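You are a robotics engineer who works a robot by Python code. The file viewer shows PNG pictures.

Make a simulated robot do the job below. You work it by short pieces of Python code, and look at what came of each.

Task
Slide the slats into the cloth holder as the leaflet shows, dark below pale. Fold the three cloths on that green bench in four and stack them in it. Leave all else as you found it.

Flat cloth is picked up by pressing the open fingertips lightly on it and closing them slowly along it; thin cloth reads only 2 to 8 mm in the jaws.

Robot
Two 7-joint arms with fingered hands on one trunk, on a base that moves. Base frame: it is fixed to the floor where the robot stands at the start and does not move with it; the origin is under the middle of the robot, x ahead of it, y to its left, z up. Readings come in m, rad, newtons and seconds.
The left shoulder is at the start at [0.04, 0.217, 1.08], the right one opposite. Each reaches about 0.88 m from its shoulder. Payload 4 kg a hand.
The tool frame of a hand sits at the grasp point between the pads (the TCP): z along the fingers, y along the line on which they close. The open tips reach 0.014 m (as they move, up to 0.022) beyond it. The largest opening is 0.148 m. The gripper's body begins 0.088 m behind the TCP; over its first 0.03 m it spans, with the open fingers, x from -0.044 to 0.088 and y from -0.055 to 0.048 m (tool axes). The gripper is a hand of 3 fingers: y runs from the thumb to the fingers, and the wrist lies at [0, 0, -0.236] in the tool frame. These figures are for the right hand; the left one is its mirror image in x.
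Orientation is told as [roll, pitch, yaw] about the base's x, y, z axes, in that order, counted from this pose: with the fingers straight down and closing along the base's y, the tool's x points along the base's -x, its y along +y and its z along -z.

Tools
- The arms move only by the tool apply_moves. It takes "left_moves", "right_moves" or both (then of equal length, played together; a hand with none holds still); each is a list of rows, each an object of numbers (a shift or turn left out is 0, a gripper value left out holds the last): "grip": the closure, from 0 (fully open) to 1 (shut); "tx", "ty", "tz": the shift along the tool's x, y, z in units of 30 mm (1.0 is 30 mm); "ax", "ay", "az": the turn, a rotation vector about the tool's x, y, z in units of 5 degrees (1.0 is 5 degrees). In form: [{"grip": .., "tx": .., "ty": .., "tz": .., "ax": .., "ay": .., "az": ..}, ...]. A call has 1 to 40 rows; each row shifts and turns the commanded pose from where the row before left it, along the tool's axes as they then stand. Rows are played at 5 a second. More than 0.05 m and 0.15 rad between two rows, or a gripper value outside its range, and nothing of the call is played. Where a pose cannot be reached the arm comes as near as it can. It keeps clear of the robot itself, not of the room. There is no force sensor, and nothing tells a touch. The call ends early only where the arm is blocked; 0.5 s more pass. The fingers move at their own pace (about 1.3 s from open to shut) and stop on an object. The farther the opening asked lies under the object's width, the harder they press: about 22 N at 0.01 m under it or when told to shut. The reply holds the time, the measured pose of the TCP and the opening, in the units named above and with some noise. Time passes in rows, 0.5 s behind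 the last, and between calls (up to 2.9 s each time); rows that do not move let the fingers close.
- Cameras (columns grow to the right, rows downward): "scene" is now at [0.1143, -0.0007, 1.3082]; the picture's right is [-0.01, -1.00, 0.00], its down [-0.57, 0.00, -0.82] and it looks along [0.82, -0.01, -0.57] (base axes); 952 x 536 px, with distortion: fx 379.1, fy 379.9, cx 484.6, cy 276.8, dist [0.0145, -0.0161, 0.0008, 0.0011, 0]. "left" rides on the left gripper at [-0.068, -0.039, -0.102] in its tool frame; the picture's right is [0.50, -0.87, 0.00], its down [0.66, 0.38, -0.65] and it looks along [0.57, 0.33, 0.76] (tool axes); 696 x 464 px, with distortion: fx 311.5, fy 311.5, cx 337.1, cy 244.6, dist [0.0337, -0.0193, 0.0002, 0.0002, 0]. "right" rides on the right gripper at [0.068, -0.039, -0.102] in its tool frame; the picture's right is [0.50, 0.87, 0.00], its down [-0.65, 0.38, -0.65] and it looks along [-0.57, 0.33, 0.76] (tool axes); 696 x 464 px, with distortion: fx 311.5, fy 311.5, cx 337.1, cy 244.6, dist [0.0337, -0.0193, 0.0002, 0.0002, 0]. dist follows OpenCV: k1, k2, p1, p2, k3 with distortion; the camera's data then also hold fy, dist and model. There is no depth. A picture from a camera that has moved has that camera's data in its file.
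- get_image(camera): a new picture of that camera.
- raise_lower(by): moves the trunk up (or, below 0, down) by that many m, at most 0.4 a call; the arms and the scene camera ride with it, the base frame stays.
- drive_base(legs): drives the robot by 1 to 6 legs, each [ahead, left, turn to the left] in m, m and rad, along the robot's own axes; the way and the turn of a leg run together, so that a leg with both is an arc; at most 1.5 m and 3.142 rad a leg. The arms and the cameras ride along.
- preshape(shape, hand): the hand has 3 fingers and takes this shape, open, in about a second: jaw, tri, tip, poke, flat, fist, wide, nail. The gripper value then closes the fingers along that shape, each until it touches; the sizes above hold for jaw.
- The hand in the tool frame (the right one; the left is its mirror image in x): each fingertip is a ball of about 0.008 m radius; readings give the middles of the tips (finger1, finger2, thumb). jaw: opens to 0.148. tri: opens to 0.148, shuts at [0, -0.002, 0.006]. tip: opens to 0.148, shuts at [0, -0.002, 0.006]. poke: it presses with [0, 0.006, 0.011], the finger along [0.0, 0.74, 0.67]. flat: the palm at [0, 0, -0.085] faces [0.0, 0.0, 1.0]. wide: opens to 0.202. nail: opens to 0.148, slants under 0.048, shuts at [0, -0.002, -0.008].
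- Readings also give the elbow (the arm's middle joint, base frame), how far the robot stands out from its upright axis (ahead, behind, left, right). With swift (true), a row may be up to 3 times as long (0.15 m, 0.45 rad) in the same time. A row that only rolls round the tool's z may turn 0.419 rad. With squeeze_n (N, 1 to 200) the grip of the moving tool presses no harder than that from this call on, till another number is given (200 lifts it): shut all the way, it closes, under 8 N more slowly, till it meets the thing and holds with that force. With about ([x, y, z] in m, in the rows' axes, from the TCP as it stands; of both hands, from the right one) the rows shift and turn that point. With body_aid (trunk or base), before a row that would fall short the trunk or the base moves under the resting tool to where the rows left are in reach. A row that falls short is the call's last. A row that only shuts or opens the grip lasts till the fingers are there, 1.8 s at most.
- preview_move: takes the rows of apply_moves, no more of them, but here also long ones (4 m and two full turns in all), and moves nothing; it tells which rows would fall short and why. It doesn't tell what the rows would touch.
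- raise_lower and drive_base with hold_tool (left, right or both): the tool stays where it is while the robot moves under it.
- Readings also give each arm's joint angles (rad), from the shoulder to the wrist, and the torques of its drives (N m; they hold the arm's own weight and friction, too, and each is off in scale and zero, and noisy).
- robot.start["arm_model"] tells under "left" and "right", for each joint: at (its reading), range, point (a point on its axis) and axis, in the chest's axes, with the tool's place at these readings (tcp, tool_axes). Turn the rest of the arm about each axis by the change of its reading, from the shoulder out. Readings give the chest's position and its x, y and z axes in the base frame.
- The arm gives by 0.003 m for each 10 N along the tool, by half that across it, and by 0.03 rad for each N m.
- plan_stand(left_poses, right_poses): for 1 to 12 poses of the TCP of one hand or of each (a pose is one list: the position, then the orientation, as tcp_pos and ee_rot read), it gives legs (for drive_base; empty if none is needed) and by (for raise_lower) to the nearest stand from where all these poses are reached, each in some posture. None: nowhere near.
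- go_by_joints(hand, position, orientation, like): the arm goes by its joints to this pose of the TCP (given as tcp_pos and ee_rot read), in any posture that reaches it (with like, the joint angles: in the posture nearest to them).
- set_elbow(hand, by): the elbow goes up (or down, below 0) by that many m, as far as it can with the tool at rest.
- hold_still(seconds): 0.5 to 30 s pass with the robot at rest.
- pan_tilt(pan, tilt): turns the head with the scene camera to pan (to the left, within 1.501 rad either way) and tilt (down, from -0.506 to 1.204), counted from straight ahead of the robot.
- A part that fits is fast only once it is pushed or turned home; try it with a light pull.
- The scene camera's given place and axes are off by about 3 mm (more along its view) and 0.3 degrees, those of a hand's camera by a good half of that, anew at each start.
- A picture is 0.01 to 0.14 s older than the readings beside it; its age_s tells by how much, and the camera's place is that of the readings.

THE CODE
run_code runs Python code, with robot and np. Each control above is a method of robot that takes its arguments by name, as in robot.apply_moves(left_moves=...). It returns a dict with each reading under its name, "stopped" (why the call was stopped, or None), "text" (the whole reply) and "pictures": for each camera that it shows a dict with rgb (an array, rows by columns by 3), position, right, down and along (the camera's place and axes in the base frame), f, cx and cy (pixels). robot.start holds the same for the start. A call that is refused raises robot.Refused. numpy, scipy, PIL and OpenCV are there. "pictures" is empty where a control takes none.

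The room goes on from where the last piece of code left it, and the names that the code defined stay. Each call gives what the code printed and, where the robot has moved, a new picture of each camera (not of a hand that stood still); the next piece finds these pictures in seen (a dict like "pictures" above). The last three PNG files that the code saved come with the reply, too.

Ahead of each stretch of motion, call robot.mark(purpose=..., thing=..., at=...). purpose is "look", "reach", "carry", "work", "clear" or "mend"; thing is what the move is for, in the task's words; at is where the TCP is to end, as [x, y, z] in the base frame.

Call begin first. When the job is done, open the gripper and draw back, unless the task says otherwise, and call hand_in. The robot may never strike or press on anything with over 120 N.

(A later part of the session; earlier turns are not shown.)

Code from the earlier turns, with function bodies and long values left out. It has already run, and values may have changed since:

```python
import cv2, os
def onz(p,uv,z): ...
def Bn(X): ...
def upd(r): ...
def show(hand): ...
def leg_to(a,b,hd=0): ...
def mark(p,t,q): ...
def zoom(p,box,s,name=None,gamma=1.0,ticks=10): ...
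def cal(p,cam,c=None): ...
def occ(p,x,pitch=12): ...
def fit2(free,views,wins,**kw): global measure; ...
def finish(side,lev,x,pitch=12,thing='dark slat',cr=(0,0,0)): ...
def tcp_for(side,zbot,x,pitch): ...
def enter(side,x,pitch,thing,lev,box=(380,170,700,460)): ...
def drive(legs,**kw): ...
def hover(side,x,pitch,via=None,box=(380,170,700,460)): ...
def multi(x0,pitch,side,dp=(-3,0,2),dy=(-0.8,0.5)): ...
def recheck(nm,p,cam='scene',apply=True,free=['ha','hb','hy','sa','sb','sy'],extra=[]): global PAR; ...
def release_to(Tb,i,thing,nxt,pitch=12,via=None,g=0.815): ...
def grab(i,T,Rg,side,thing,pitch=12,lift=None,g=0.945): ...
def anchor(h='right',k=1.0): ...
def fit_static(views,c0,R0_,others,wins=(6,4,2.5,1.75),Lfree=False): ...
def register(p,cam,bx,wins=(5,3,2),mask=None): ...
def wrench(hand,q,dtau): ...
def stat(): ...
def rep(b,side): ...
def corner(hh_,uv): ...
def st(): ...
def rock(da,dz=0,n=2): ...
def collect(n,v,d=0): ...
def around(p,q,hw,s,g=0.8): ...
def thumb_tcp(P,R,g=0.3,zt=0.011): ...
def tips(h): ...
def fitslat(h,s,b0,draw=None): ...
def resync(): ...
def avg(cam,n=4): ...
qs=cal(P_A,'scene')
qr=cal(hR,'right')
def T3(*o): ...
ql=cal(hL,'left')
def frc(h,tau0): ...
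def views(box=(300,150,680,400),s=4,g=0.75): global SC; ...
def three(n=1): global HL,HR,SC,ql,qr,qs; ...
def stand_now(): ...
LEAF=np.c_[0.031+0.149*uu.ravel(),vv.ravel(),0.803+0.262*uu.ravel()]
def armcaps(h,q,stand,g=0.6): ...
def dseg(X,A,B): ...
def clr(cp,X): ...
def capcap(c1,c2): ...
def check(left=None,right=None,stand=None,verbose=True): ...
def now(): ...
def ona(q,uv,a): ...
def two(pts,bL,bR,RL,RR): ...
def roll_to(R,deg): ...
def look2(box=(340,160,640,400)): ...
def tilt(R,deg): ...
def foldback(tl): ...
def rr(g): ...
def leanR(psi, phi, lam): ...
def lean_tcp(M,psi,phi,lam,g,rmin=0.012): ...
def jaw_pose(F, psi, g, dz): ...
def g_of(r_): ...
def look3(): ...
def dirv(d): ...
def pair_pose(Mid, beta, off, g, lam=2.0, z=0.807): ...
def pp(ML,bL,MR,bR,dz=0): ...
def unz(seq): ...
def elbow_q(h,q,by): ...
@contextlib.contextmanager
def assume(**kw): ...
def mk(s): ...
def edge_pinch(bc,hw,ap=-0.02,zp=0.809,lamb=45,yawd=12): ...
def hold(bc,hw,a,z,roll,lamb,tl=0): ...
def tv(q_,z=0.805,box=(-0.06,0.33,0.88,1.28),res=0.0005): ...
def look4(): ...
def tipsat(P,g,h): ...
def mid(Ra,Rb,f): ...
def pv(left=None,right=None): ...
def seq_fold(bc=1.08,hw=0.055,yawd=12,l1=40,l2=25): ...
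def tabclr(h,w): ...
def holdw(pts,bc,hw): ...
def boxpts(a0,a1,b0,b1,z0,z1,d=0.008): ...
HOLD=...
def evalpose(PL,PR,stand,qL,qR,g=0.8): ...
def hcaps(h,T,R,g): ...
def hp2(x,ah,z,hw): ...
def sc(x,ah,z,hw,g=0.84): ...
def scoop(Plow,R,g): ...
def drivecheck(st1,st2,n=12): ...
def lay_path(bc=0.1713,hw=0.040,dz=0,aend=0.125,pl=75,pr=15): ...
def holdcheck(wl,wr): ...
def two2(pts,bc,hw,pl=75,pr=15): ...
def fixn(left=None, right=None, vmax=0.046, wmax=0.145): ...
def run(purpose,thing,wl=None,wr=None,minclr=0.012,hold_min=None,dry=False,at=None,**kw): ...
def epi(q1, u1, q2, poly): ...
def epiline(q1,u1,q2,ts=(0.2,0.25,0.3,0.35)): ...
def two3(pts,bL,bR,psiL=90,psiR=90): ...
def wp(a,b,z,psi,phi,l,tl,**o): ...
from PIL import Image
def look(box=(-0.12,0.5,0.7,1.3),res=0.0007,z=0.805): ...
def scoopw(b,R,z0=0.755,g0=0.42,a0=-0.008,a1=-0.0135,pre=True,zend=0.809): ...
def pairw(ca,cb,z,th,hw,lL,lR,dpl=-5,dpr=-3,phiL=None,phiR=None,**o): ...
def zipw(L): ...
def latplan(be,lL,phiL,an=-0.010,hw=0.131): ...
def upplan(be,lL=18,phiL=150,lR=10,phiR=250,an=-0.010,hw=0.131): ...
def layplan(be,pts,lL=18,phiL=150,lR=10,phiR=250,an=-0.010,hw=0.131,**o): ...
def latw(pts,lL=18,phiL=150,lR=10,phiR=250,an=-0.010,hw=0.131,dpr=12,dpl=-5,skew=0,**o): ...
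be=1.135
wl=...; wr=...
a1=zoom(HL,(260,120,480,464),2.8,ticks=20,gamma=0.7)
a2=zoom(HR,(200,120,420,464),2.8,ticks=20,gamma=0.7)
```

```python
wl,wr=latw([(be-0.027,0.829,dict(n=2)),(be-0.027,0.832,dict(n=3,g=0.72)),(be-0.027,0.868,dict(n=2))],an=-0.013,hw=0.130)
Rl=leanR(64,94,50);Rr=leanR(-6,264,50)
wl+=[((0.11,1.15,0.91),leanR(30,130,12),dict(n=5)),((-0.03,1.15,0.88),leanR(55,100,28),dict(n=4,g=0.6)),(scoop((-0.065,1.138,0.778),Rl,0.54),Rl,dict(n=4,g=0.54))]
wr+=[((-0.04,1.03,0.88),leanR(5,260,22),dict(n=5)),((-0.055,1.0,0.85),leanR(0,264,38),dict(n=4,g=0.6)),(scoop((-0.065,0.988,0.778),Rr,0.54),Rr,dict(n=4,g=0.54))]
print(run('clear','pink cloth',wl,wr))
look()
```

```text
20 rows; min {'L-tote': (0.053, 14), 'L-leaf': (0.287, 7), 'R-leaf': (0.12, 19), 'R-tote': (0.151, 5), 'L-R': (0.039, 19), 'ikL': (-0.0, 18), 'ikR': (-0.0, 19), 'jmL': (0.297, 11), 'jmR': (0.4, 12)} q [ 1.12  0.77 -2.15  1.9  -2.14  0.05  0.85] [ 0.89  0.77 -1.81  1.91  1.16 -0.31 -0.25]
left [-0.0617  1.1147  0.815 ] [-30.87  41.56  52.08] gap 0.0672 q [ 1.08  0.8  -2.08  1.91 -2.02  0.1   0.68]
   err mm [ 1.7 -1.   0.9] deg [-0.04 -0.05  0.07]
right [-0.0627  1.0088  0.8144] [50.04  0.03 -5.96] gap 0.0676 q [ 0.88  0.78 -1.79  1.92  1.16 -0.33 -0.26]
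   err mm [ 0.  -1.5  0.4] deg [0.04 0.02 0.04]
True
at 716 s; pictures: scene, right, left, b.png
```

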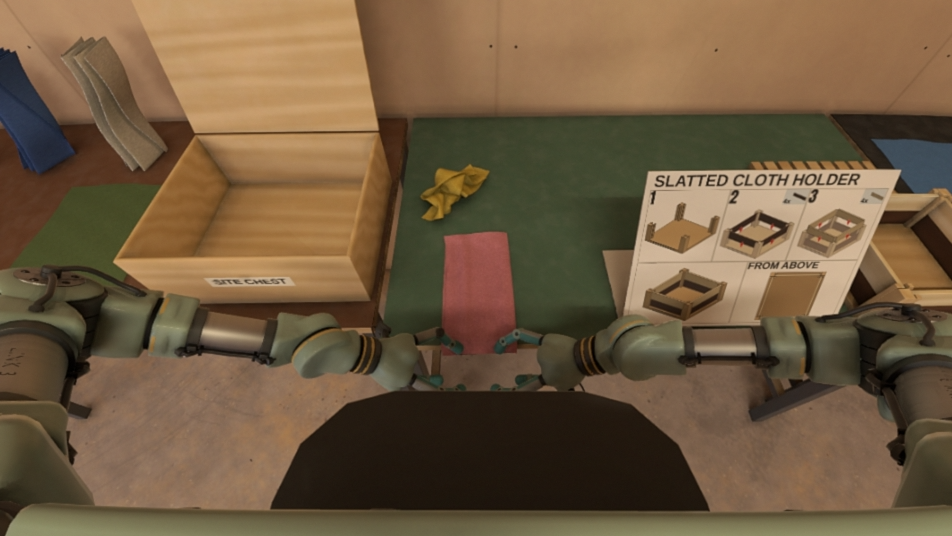

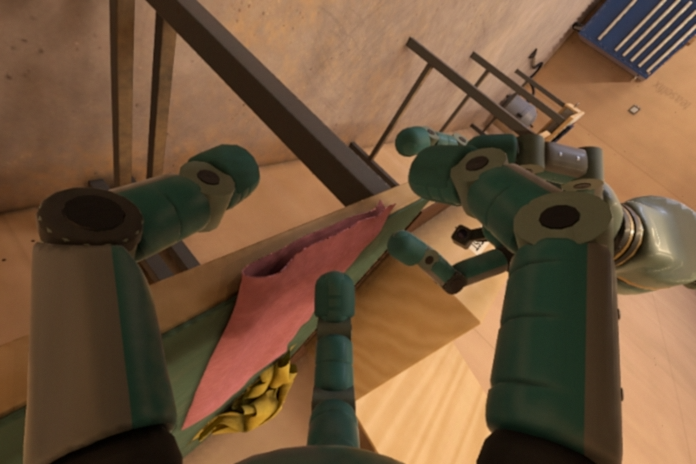

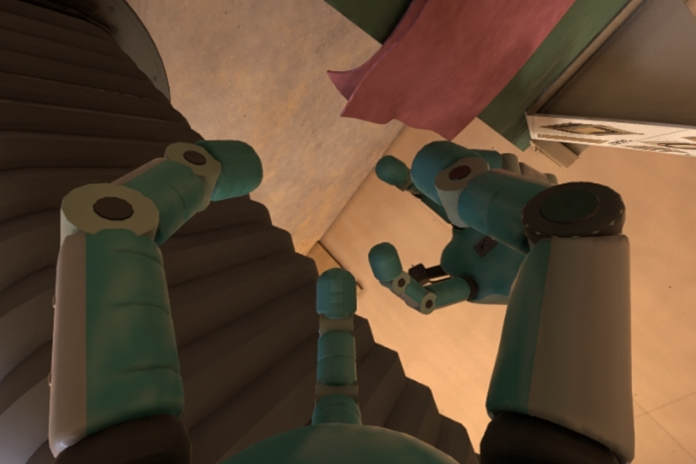

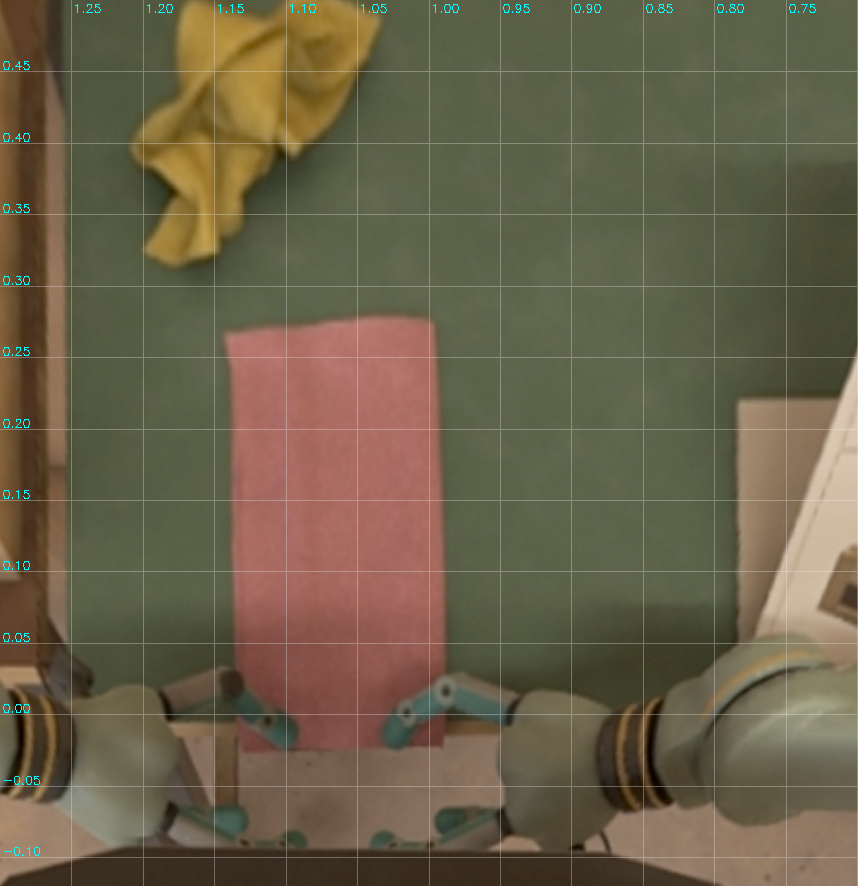

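```python
a1=zoom(HL,(310,30,490,160),4,ticks=20,gamma=0.7);a2=zoom(HR,(230,180,410,310),4,ticks=20,gamma=0.7)
Image.fromarray(np.hstack([a1,a2])).save('a.png')
print(T3((ql,(327,71)),(qr,(381,204))),T3((ql,(341,116)),(qr,(393,205))),T3((ql,(450,139)),(qr,(243,272))))
print(tips('left'),tips('right'))
```

```text
(array([-0.015 ,  1.1336,  0.7895]), [array([ 4.7, -2.6]), array([ 0.8, -1.8])]) (array([-0.0234,  1.1298,  0.799 ]), [array([ 2.7, -1.5]), array([ 0.5, -1.1])]) (array([-0.0217,  0.9883,  0.7983]), [array([-2.6, -0.3]), array([0.7, 3.7])])
[[-0.0637  1.1368  0.7785]
 [-0.0967  1.0939  0.8268]
 [-0.024   1.0991  0.8269]] [[-0.0967  1.0303  0.8267]
 [-0.0247  1.0233  0.827 ]
 [-0.0651  0.9868  0.7787]]
at 716 s; pictures: a.png
```

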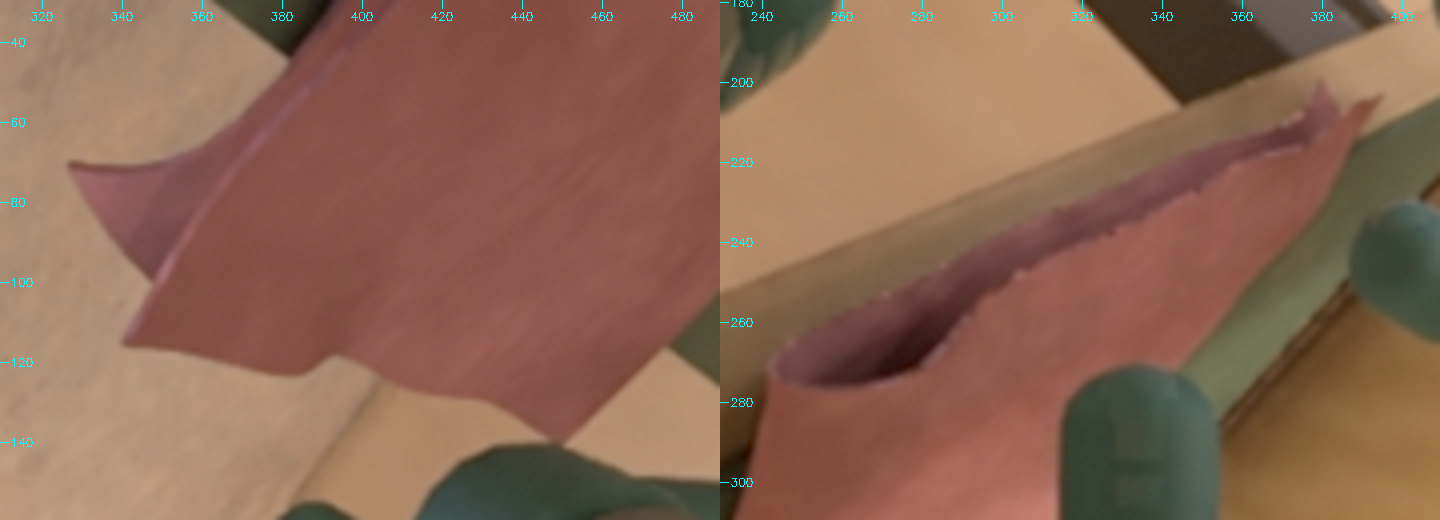

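```python
def scoop2(b,R,z0,g0,af=-0.0125,ae=-0.009):
    return [(scoop((-0.035,b,z0),R,g0),R,dict(n=2,g=g0)),(scoop((af,b,z0),R,g0),R,dict(n=2,g=g0)),(scoop((af,b,0.797),R,0.66),R,dict(n=2,g=0.66)),
            (scoop((af+0.001,b,0.806),R,0.8),R,dict(n=2,g=0.8)),(scoop((ae,b,0.812),R,1.0),R,dict(n=3,g=1.0)),(None,None,dict(n=2))]
wl=scoop2(1.118,Rl,0.774,0.56,af=-0.013);wr=scoop2(1.004,Rr,0.781,0.56,af=-0.012)
print(tabclr('left',wl),tabclr('right',wr))
print(run('reach','pink cloth',wl,wr,minclr=0.004))
look()
```

```text
[0.017 0.012 0.012 0.005 0.005 0.005 0.005 0.005 0.005 0.005 0.006 0.006 0.006] [0.02  0.019 0.016 0.004 0.004 0.004 0.004 0.004 0.004 0.005 0.006 0.006 0.006]
13 rows; min {'L-tote': (0.043, 10), 'L-leaf': (0.287, 3), 'R-leaf': (0.077, 10), 'R-tote': (0.243, 3), 'L-R': (0.007, 2), 'ikL': (-0.0, 1), 'ikR': (-0.0, 2), 'jmL': (0.044, 10), 'jmR': (0.556, 5)} q [ 1.4   0.56 -2.52  1.75 -1.88 -0.3   1.02] [ 1.07  0.72 -1.94  1.77  1.77 -0.23 -0.78]
left [-0.0077  1.1158  0.8223] [-31.02  41.63  51.88] gap 0.0 q [ 1.38  0.6  -2.47  1.77 -1.95 -0.25  1.03]
   err mm [ 1.2 -1.6  0.4] deg [-0.16 -0.09 -0.04]
right [-0.0083  1.0041  0.8218] [50.12  0.05 -5.87] gap 0.0 q [ 1.03  0.73 -1.88  1.78  1.71 -0.28 -0.73]
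   err mm [ 0.6 -0.5 -0.2] deg [0.12 0.04 0.13]
True
at 720 s; pictures: scene, right, left, b.png
```

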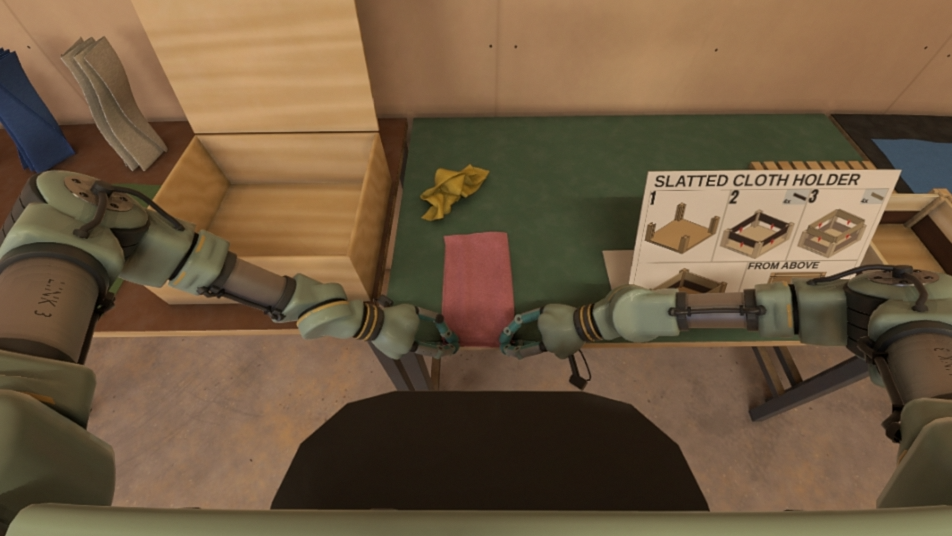

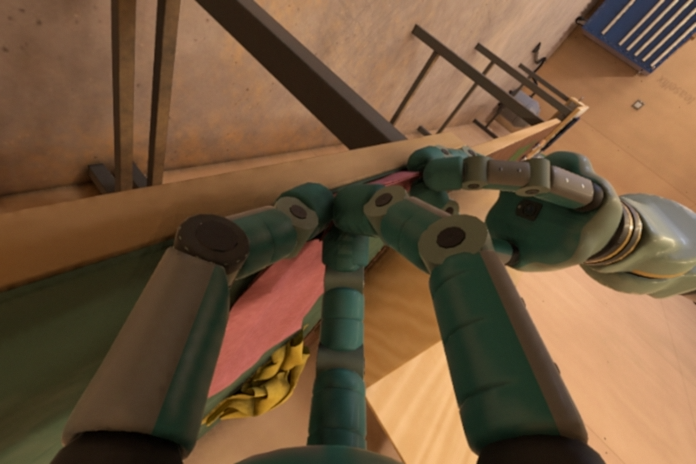

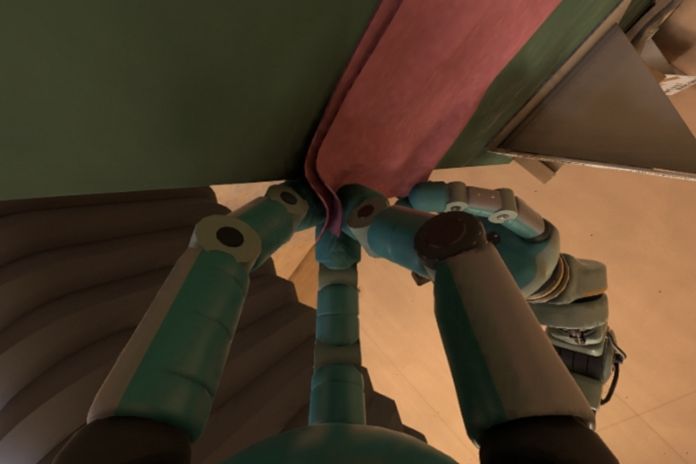

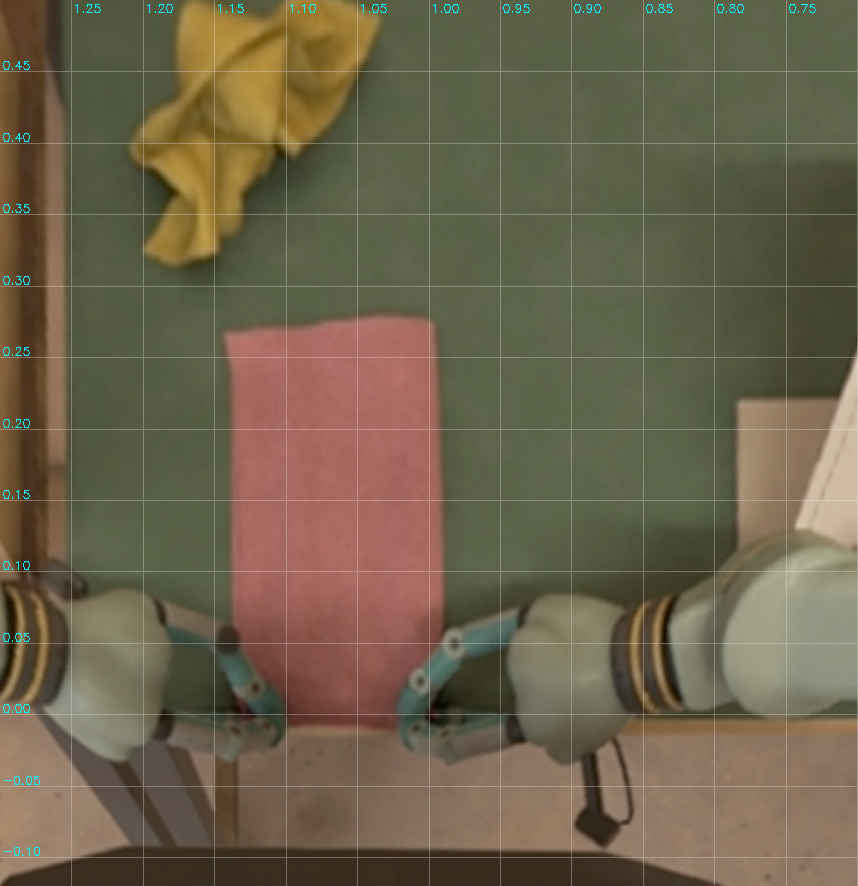

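```python
print(np.shape(HOLD),np.shape(LEAF))
res=[]
bc=0.1713;hw=0.056
def hs(h,psi,l,tl,g,a=0.12,z=0.848):
    s=1 if h=='left' else -1
    return hcaps(h,np.array([a,bc+s*hw,z]),tilt(leanR(psi,90*s,l),tl),g)
for h,ps in(('left',range(40,111,10)),('right',range(-30,41,10))):
    for l in(0,4,8):
        print(h,l,[(p,round(clr(hs(h,p,l,0,1.0),HOLD),3),round(clr(hs(h,p,l,0,0.82),HOLD),3)) for p in ps])
for l in(0,2,4,8): print(l,[round(capcap(hs('left',pl,l,0,0.82),hs('right',pr,l,0,0.82)),3) for pl,pr in((64,-6),(80,10),(90,20),(90,-30),(40,20))])
```

```text
(1984, 3) (1232, 3)
left 0 [(40, np.float64(0.001), np.float64(-0.002)), (50, np.float64(-0.001), np.float64(-0.004)), (60, np.float64(-0.002), np.float64(-0.005)), (70, np.float64(-0.001), np.float64(-0.004)), (80, np.float64(0.001), np.float64(-0.001)), (90, np.float64(0.004), np.float64(0.002)), (100, np.float64(0.009), np.float64(0.007)), (110, np.float64(0.015), np.float64(0.013))]
left 4 [(40, np.float64(-0.002), np.float64(-0.005)), (50, np.float64(-0.004), np.float64(-0.007)), (60, np.float64(-0.005), np.float64(-0.008)), (70, np.float64(-0.004), np.float64(-0.007)), (80, np.float64(-0.002), np.float64(-0.005)), (90, np.float64(0.002), np.float64(-0.001)), (100, np.float64(0.006), np.float64(0.004)), (110, np.float64(0.012), np.float64(0.01))]
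left 8 [(40, np.float64(-0.004), np.float64(-0.007)), (50, np.float64(-0.006), np.float64(-0.009)), (60, np.float64(-0.007), np.float64(-0.01)), (70, np.float64(-0.006), np.float64(-0.009)), (80, np.float64(-0.004), np.float64(-0.007)), (90, np.float64(-0.001), np.float64(-0.003)), (100, np.float64(0.004), np.float64(0.002)), (110, np.float64(0.01), np.float64(0.008))]
right 0 [(-30, np.float64(0.004), np.float64(0.002)), (-20, np.float64(0.0), np.float64(-0.002)), (-10, np.float64(-0.002), np.float64(-0.004)), (0, np.float64(-0.003), np.float64(-0.005)), (10, np.float64(-0.002), np.float64(-0.004)), (20, np.float64(0.0), np.float64(-0.002)), (30, np.float64(0.004), np.float64(0.001)), (40, np.float64(0.007), np.float64(0.004))]
right 4 [(-30, np.float64(0.001), np.float64(-0.001)), (-20, np.float64(-0.002), np.float64(-0.005)), (-10, np.float64(-0.004), np.float64(-0.007)), (0, np.float64(-0.005), np.float64(-0.008)), (10, np.float64(-0.005), np.float64(-0.008)), (20, np.float64(-0.002), np.float64(-0.006)), (30, np.float64(0.001), np.float64(-0.002)), (40, np.float64(0.006), np.float64(0.004))]
right 8 [(-30, np.float64(-0.001), np.float64(-0.004)), (-20, np.float64(-0.005), np.float64(-0.007)), (-10, np.float64(-0.007), np.float64(-0.009)), (0, np.float64(-0.007), np.float64(-0.01)), (10, np.float64(-0.007), np.float64(-0.01)), (20, np.float64(-0.005), np.float64(-0.008)), (30, np.float64(-0.001), np.float64(-0.004)), (40, np.float64(0.004), np.float64(0.001))]
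0 [np.float64(-0.018), np.float64(-0.018), np.float64(-0.018), np.float64(-0.018), np.float64(-0.018)]
2 [np.float64(-0.002), np.float64(-0.002), np.float64(-0.002), np.float64(-0.005), np.float64(-0.002)]
4 [np.float64(0.015), np.float64(0.015), np.float64(0.015), np.float64(-0.002), np.float64(0.008)]
8 [np.float64(0.033), np.float64(0.033), np.float64(0.033), np.float64(0.004), np.float64(0.014)]
at 720 s; pictures: none, as the robot has not moved
```

```python
def hs(h,psi,l,tl,g,hw,a=0.122,z=0.85):
    s=1 if h=='left' else -1
    return hcaps(h,np.array([a,bc+s*hw,z]),tilt(leanR(psi,90*s,l),tl),g)
out=[]
for hw in(0.056,0.052):
  for l in(4,6):
    CL={p:hs('left',p,l,0,0.82,hw) for p in range(20,121,10)};CR={p:hs('right',p,l,0,0.82,hw) for p in range(-40,61,10)}
    cl={p:clr(c,HOLD) for p,c in CL.items()};cr={p:clr(c,HOLD) for p,c in CR.items()}
    for p in CL:
        for q in CR:
            if min(cl[p],cr[q])>0.001: 
                d=capcap(CL[p],CR[q]);out.append((round(min(cl[p],cr[q],d),4),hw,l,p,q,round(cl[p],3),round(cr[q],3),round(d,3)))
for o in sorted(out,reverse=True)[:14]: print([float(x) for x in o])
```

```text
[0.0062, 0.052, 6.0, 100.0, 40.0, 0.007, 0.006, 0.009]
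[0.0062, 0.052, 6.0, 20.0, -40.0, 0.006, 0.006, 0.009]
[0.0061, 0.052, 4.0, 100.0, 40.0, 0.008, 0.006, 0.007]
[0.006, 0.052, 4.0, 20.0, -40.0, 0.006, 0.008, 0.007]
[0.0037, 0.056, 4.0, 100.0, 40.0, 0.004, 0.004, 0.011]
[0.0037, 0.056, 4.0, 20.0, -40.0, 0.004, 0.004, 0.011]
[0.0029, 0.052, 4.0, 90.0, 50.0, 0.003, 0.009, 0.007]
[0.0029, 0.052, 4.0, 90.0, 40.0, 0.003, 0.006, 0.007]
[0.0028, 0.052, 4.0, 30.0, -40.0, 0.003, 0.008, 0.007]
[0.0026, 0.056, 6.0, 100.0, 50.0, 0.003, 0.008, 0.004]
[0.0025, 0.052, 4.0, 30.0, -30.0, 0.003, 0.002, 0.007]
[0.0025, 0.052, 4.0, 20.0, -30.0, 0.006, 0.002, 0.007]
[0.0024, 0.052, 4.0, 110.0, 30.0, 0.014, 0.002, 0.007]
[0.0024, 0.052, 4.0, 100.0, 30.0, 0.008, 0.002, 0.007]
at 720 s; pictures: none, as the robot has not moved
```

```python
def stripw(pts,bc,hw=0.055,pl=64,pr=-6,l=6,tl=0):
    wl=[];wr=[]
    for p in pts:
        o=dict(p[2]) if len(p)>2 else {};P=dict(hw=hw,pl=pl,pr=pr,l=l,tl=tl,bc=bc,sk=0)
        for k in list(o):
            if k in P: P[k]=o.pop(k)
        wl.append((np.array([p[0]+P['sk'],P['bc']+P['hw'],p[1]]),tilt(leanR(P['pl'],92,P['l']),P['tl']),dict(o)))
        wr.append((np.array([p[0]-P['sk'],P['bc']-P['hw'],p[1]]),tilt(leanR(P['pr'],268,P['l']),P['tl']),dict(o)))
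    return wl,wr
wl,wr=stripw([(-0.004,0.87,dict(l=44,n=3)),(0.01,0.96,dict(l=28,n=4,bc=1.058)),(0.025,1.08,dict(l=14,n=4,bc=1.054)),(0.015,1.20,dict(l=8,n=4,bc=1.05))],1.061,hw=0.0555)
print(run('carry','pink cloth',wl,wr))
upd(robot.hold_still(seconds=1.0));three(2)
```

```text
15 rows; min {'L-tote': (0.043, 0), 'L-leaf': (0.318, 0), 'R-leaf': (0.084, 0), 'R-tote': (0.276, 6), 'L-R': (0.032, 14), 'ikL': (-0.0, 6), 'ikR': (-0.0, 3), 'jmL': (0.032, 5), 'jmR': (0.303, 14)} q [ 2.43  0.33 -2.25  1.93 -1.07  1.14  0.33] [ 2.24  0.42 -1.99  1.91  2.56 -1.37  0.19]
left [0.0139 1.0984 1.2016] [-4.06  7.69 63.64] gap 0.0 q [ 2.31  0.42 -2.04  1.94 -1.3   1.31  0.44]
   err mm [-1.1 -7.1  1.6] deg [-0.69  0.03 -0.09]
right [0.0128 0.9963 1.2001] [ 8.76  0.43 -6.29] gap 0.0 q [ 2.25  0.43 -1.96  1.94  2.55 -1.37  0.22]
   err mm [-2.2  1.8  0.1] deg [ 0.77 -0.21 -0.34]
True
at 725 s; pictures: scene, right, left
```

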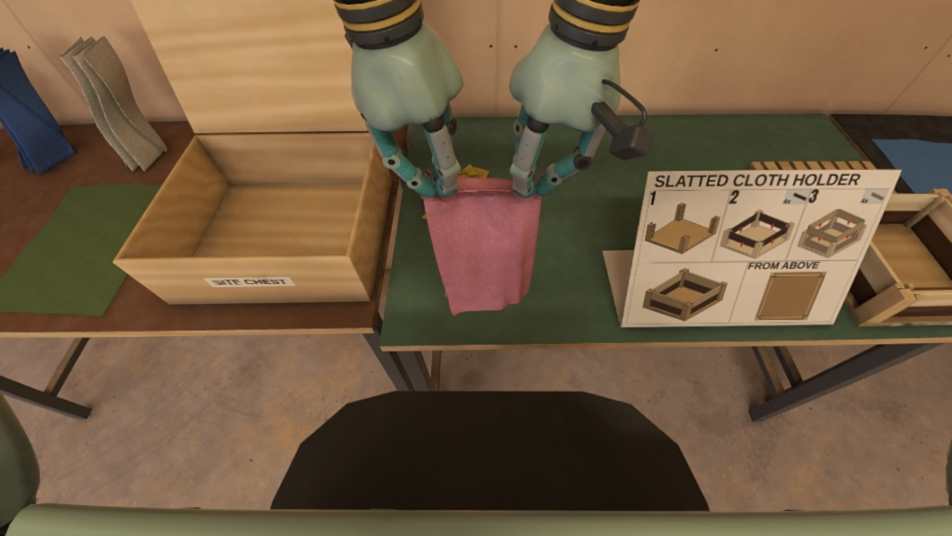

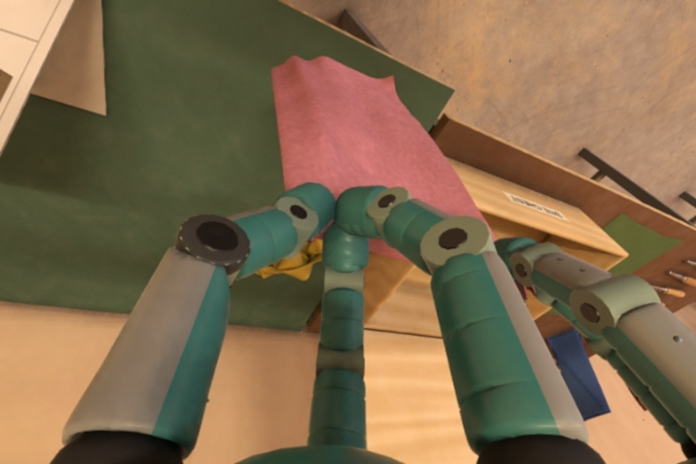

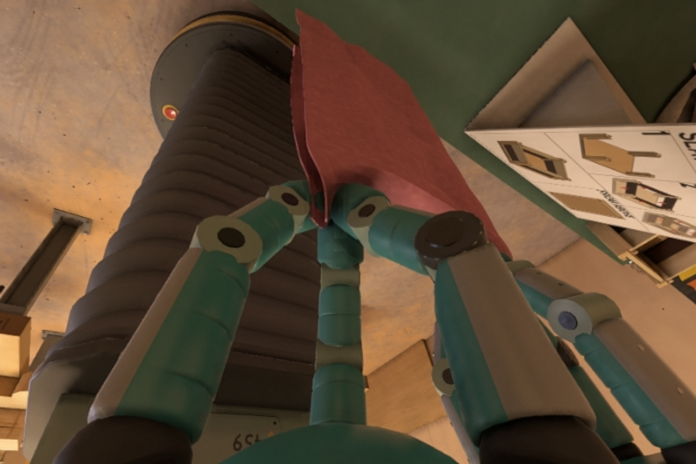

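```python
a1=zoom(SC,(420,260,550,330),5,gamma=0.8);a2=zoom(HL,(270,0,400,70),5,gamma=0.6)
Image.fromarray(np.hstack([a1,a2])).save('a.png')
print(T3((qs,(454,315)),(qr,(393,76)),(ql,(294,45))),T3((qs,(444,295)),(ql,(297,10))),T3((qs,(528,295)),(qr,(272,68))))
s=stand_now();print(s,drivecheck(s,(-0.35,0.17,s[2],0)))
```

```text
(array([0.0034, 1.1049, 0.9079]), [array([-1.6,  0.5]), array([-3.3,  2.1]), array([-0.8,  2.9])]) (array([0.0356, 1.1191, 0.9225]), [array([ 0.2, -0.1]), array([-0.4, -0.1])]) (array([0.0426, 0.9745, 0.91  ]), [array([-0.9, -0.6]), array([-1.2, -1.7])])
(np.float64(-0.3976581690301414), np.float64(1.0505585802737554), np.float64(1.285), np.float64(-0.4156592454229256)) [0.173 0.305 0.278]
at 725 s; pictures: a.png
```

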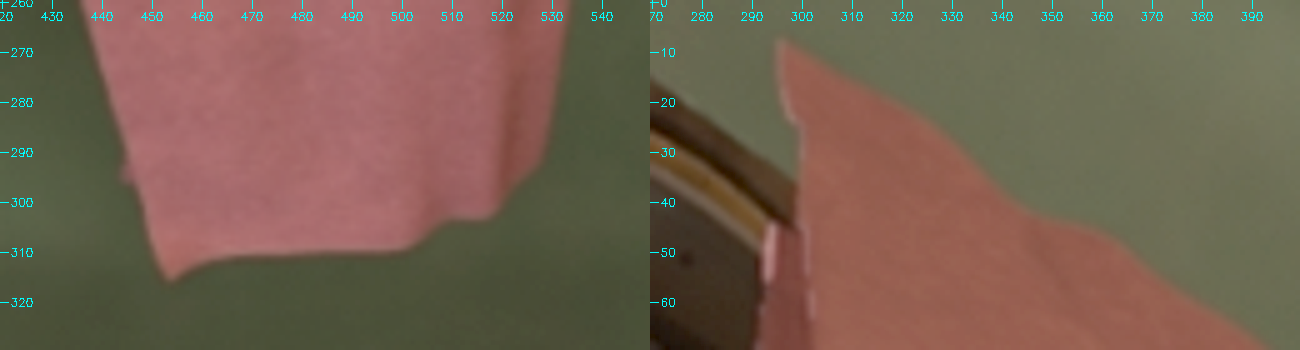

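```python
wl,wr=stripw([(0.01,1.225,dict(n=2))],1.05,hw=0.0505,l=8)
if run('carry','pink cloth',wl,wr):
    mark('carry','pink cloth',(0.07,0.171,1.225))
    l1=leg_to(-0.405,0.27,-0.4)
    drive([l1,[0.06,-0.099,0.0]])
    upd(robot.hold_still(seconds=1.0));three(2);print(stand_now());show('left');show('right')
```

```text
2 rows; min {'L-tote': (0.308, 0), 'L-leaf': (0.365, 0), 'R-leaf': (0.282, 0), 'R-tote': (0.377, 0), 'L-R': (0.022, 1), 'ikL': (-0.0, 1), 'ikR': (-0.0, 1), 'jmL': (0.526, 0), 'jmR': (0.232, 1)} q [ 2.33  0.4  -2.03  1.9  -1.27  1.37  0.39] [ 2.28  0.41 -1.95  1.89  2.63 -1.43  0.2 ]
left [0.0097 1.0984 1.2259] [-3.75  7.48 63.91] gap 0.0 q [ 2.35  0.41 -2.02  1.91 -1.26  1.37  0.4 ]
   err mm [-0.3 -2.1  0.9] deg [-0.37  0.2   0.14]
right [0.0096 0.9978 1.2242] [ 8.24  0.25 -6.24] gap 0.0 q [ 2.31  0.41 -1.96  1.91  2.63 -1.41  0.2 ]
   err mm [-0.4 -1.7 -0.8] deg [ 0.22 -0.33 -0.28]
base [-0.3535  0.157  -0.0143] -0.8
(np.float64(-0.3459624533318186), np.float64(0.156355095054402), np.float64(1.2843), np.float64(-0.8167297020145022))
left [0.0593 0.2011 1.2262] [-3.78  7.1  63.41] gap 0.0 q [ 2.35  0.41 -2.02  1.91 -1.26  1.38  0.41]
right [0.0616 0.102  1.2246] [ 7.96  0.06 -6.72] gap 0.0 q [ 2.31  0.41 -1.96  1.91  2.63 -1.41  0.21]
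at 736 s; pictures: scene, right, left
```

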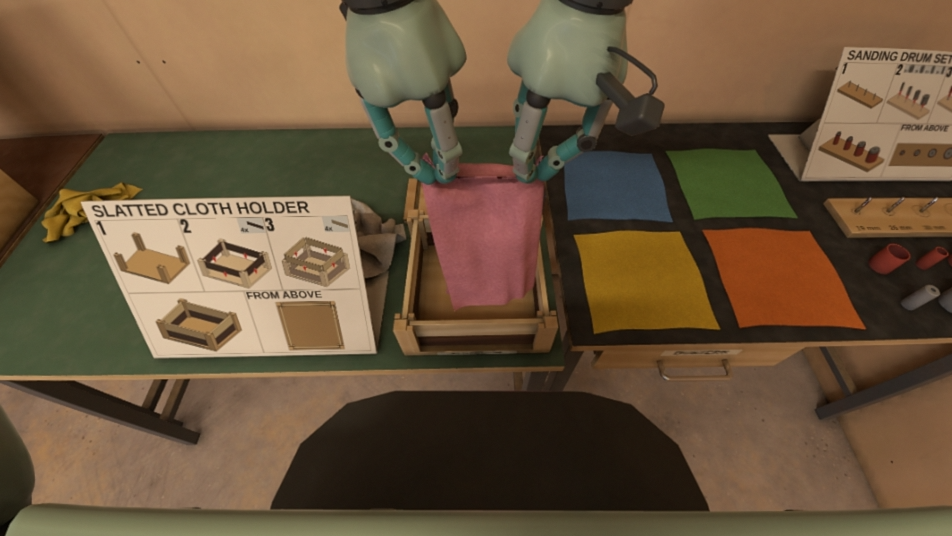

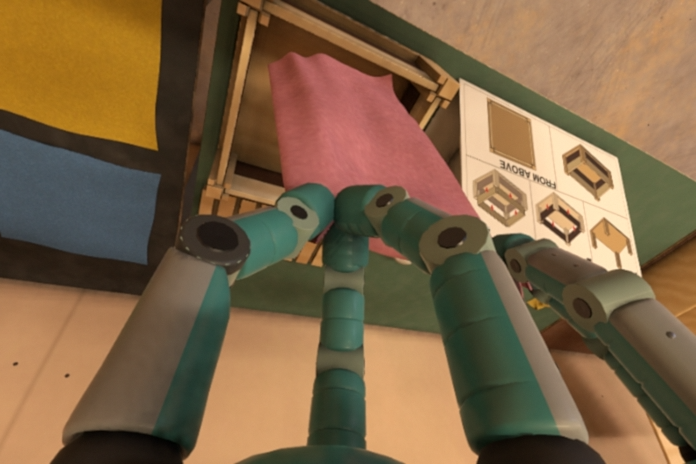

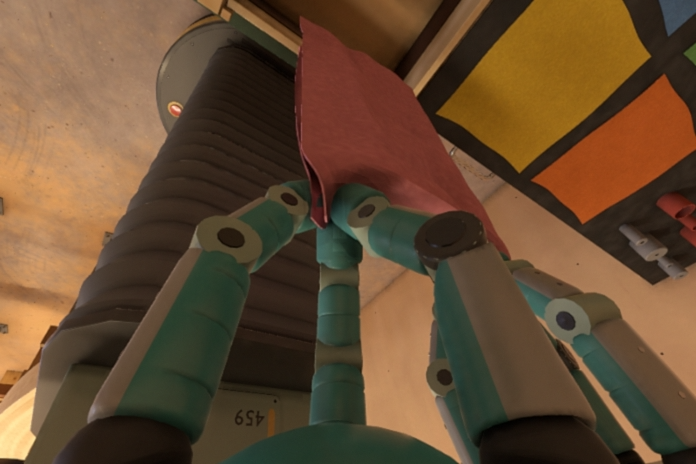

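```python
im=tv(qs,z=0.904,box=(-0.02,0.36,-0.02,0.36),res=0.0005);im2=tv(qr,z=0.904,box=(-0.02,0.36,-0.02,0.36),res=0.0005)
for I in(im,im2): cv2.rectangle(I,(int((0.36-0.289)/0.0005),int((0.36-0.285)/0.0005)),(int((0.36-0.054)/0.0005),int((0.36-0.05)/0.0005)),(0,255,0),1)
Image.fromarray(np.hstack([im,im2])).save('a.png')
print(T3((qs,(454,310)),(qr,(391,74))),T3((qs,(529,290)),(qr,(270,63))))
bc=0.1713
wl,wr=stripw([(0.08,1.19,dict(n=2)),(0.08,1.112,dict(n=4)),(0.115,1.088,dict(n=2)),(0.15,1.068,dict(n=2)),(0.272,0.962,dict(n=6))],bc+0.003,hw=0.0505,l=7)
run('carry','pink cloth',wl,wr,hold_min=0.003,dry=True)
```

```text
(array([0.0454, 0.2036, 0.942 ]), [array([0.4, 0.3]), array([0.3, 0.7])]) (array([0.0881, 0.0768, 0.931 ]), [array([0.7, 0.4]), array([0.9, 1.1])])
16 rows; min {'L-tote': (0.868, 11), 'L-leaf': (0.057, 11), 'R-leaf': (0.187, 12), 'R-tote': (1.123, 15), 'L-R': (0.018, 8), 'ikL': (-0.0, 15), 'ikR': (-0.0, 15), 'jmL': (0.362, 12), 'jmR': (0.273, 0)} q [ 1.66  0.16 -2.19  0.98 -1.36  1.24 -0.14] [ 1.57  0.06 -2.    0.85  2.35 -1.39 -0.38]
holder [0.041 0.041]
dry ok
at 736 s; pictures: scene, a.png
```

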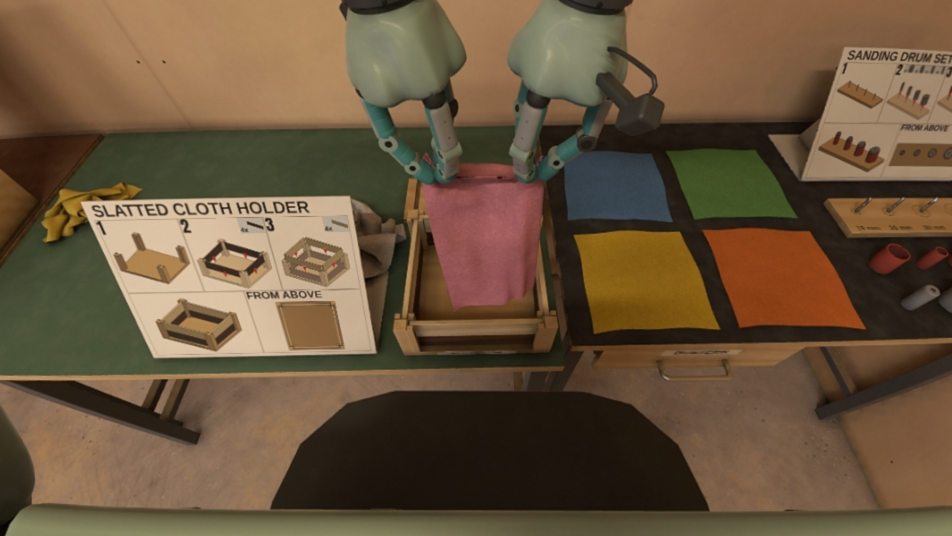

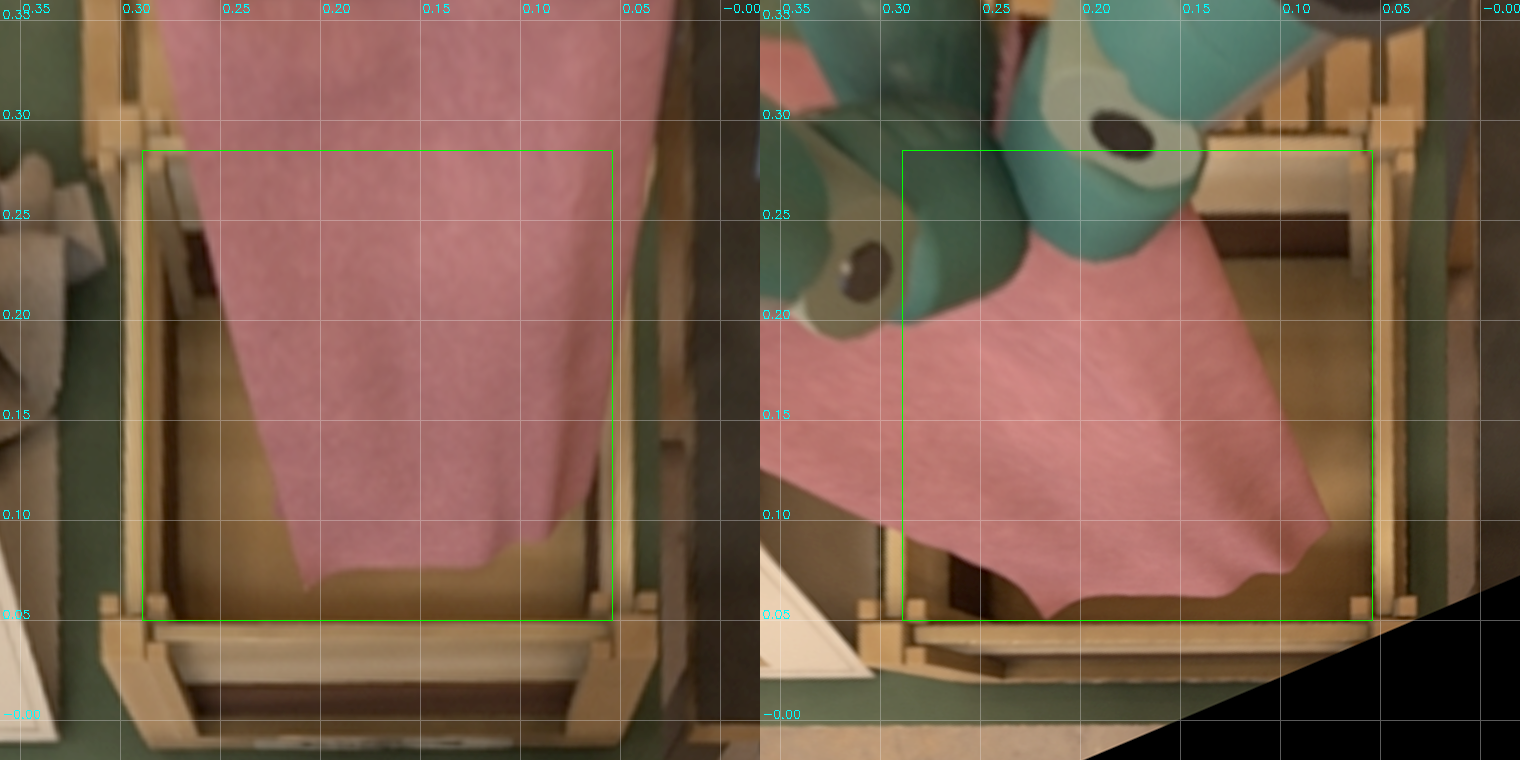

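```python
wl,wr=stripw([(0.079,1.205,dict(n=2)),(0.077,1.116,dict(n=4)),(0.112,1.092,dict(n=2)),(0.15,1.072,dict(n=2)),(0.272,0.962,dict(n=6))],bc+0.003,hw=0.0505,l=7)
print(run('carry','pink cloth',wl,wr,hold_min=0.003))
def lookh(z=0.818):
    Image.fromarray(np.hstack([tv(q,z=z,box=(0.0,0.36,0.0,0.34),res=0.0007) for q in(qs,ql,qr)])).save('b.png')
lookh()
```

```text
16 rows; min {'L-tote': (0.868, 11), 'L-leaf': (0.057, 11), 'R-leaf': (0.187, 12), 'R-tote': (1.123, 15), 'L-R': (0.018, 1), 'ikL': (-0.0, 15), 'ikR': (-0.0, 15), 'jmL': (0.363, 12), 'jmR': (0.251, 0)} q [ 1.66  0.16 -2.19  0.98 -1.36  1.24 -0.14] [ 1.57  0.06 -2.    0.85  2.35 -1.39 -0.38]
holder [0.041 0.041]
left [0.2684 0.2258 0.9631] [-3.26  6.57 63.85] gap 0.0 q [ 1.68  0.18 -2.18  1.03 -1.38  1.23 -0.1 ]
   err mm [-3.6  1.   1.1] deg [-0.33  0.21  0.02]
right [0.2724 0.1272 0.9629] [ 7.04  0.8  -5.68] gap 0.0 q [ 1.57  0.07 -1.96  0.87  2.33 -1.41 -0.35]
   err mm [0.4 3.4 0.9] deg [0.09 0.3  0.29]
True
at 740 s; pictures: scene, right, left, b.png
```

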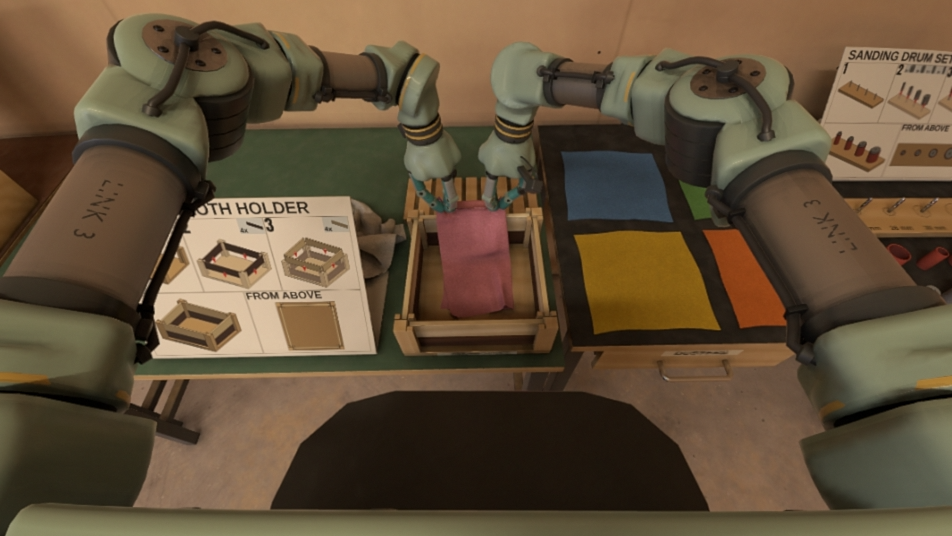

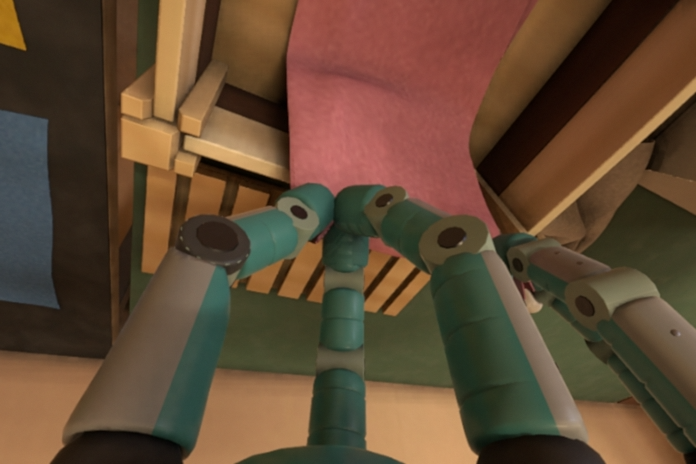

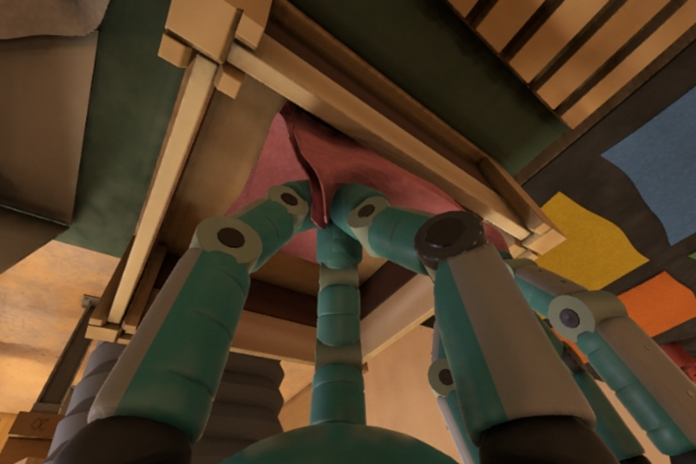

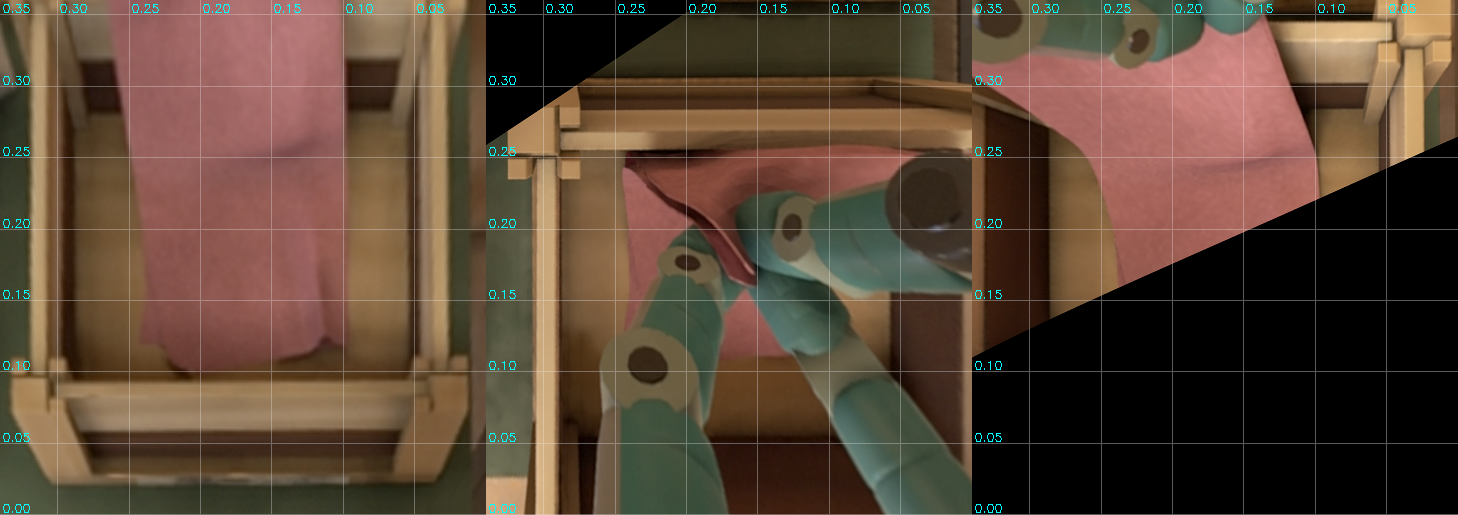

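```python
S4=avg('scene',8);q4=cal(S4,'scene')
zoom(S4,(430,255,530,330),11,'a.png',gamma=0.7)
Image.fromarray(tv(q4,z=0.819,box=(0.06,0.30,0.06,0.28),res=0.00025)).save('b.png')
```

```text
at 740 s; pictures: a.png, b.png
```

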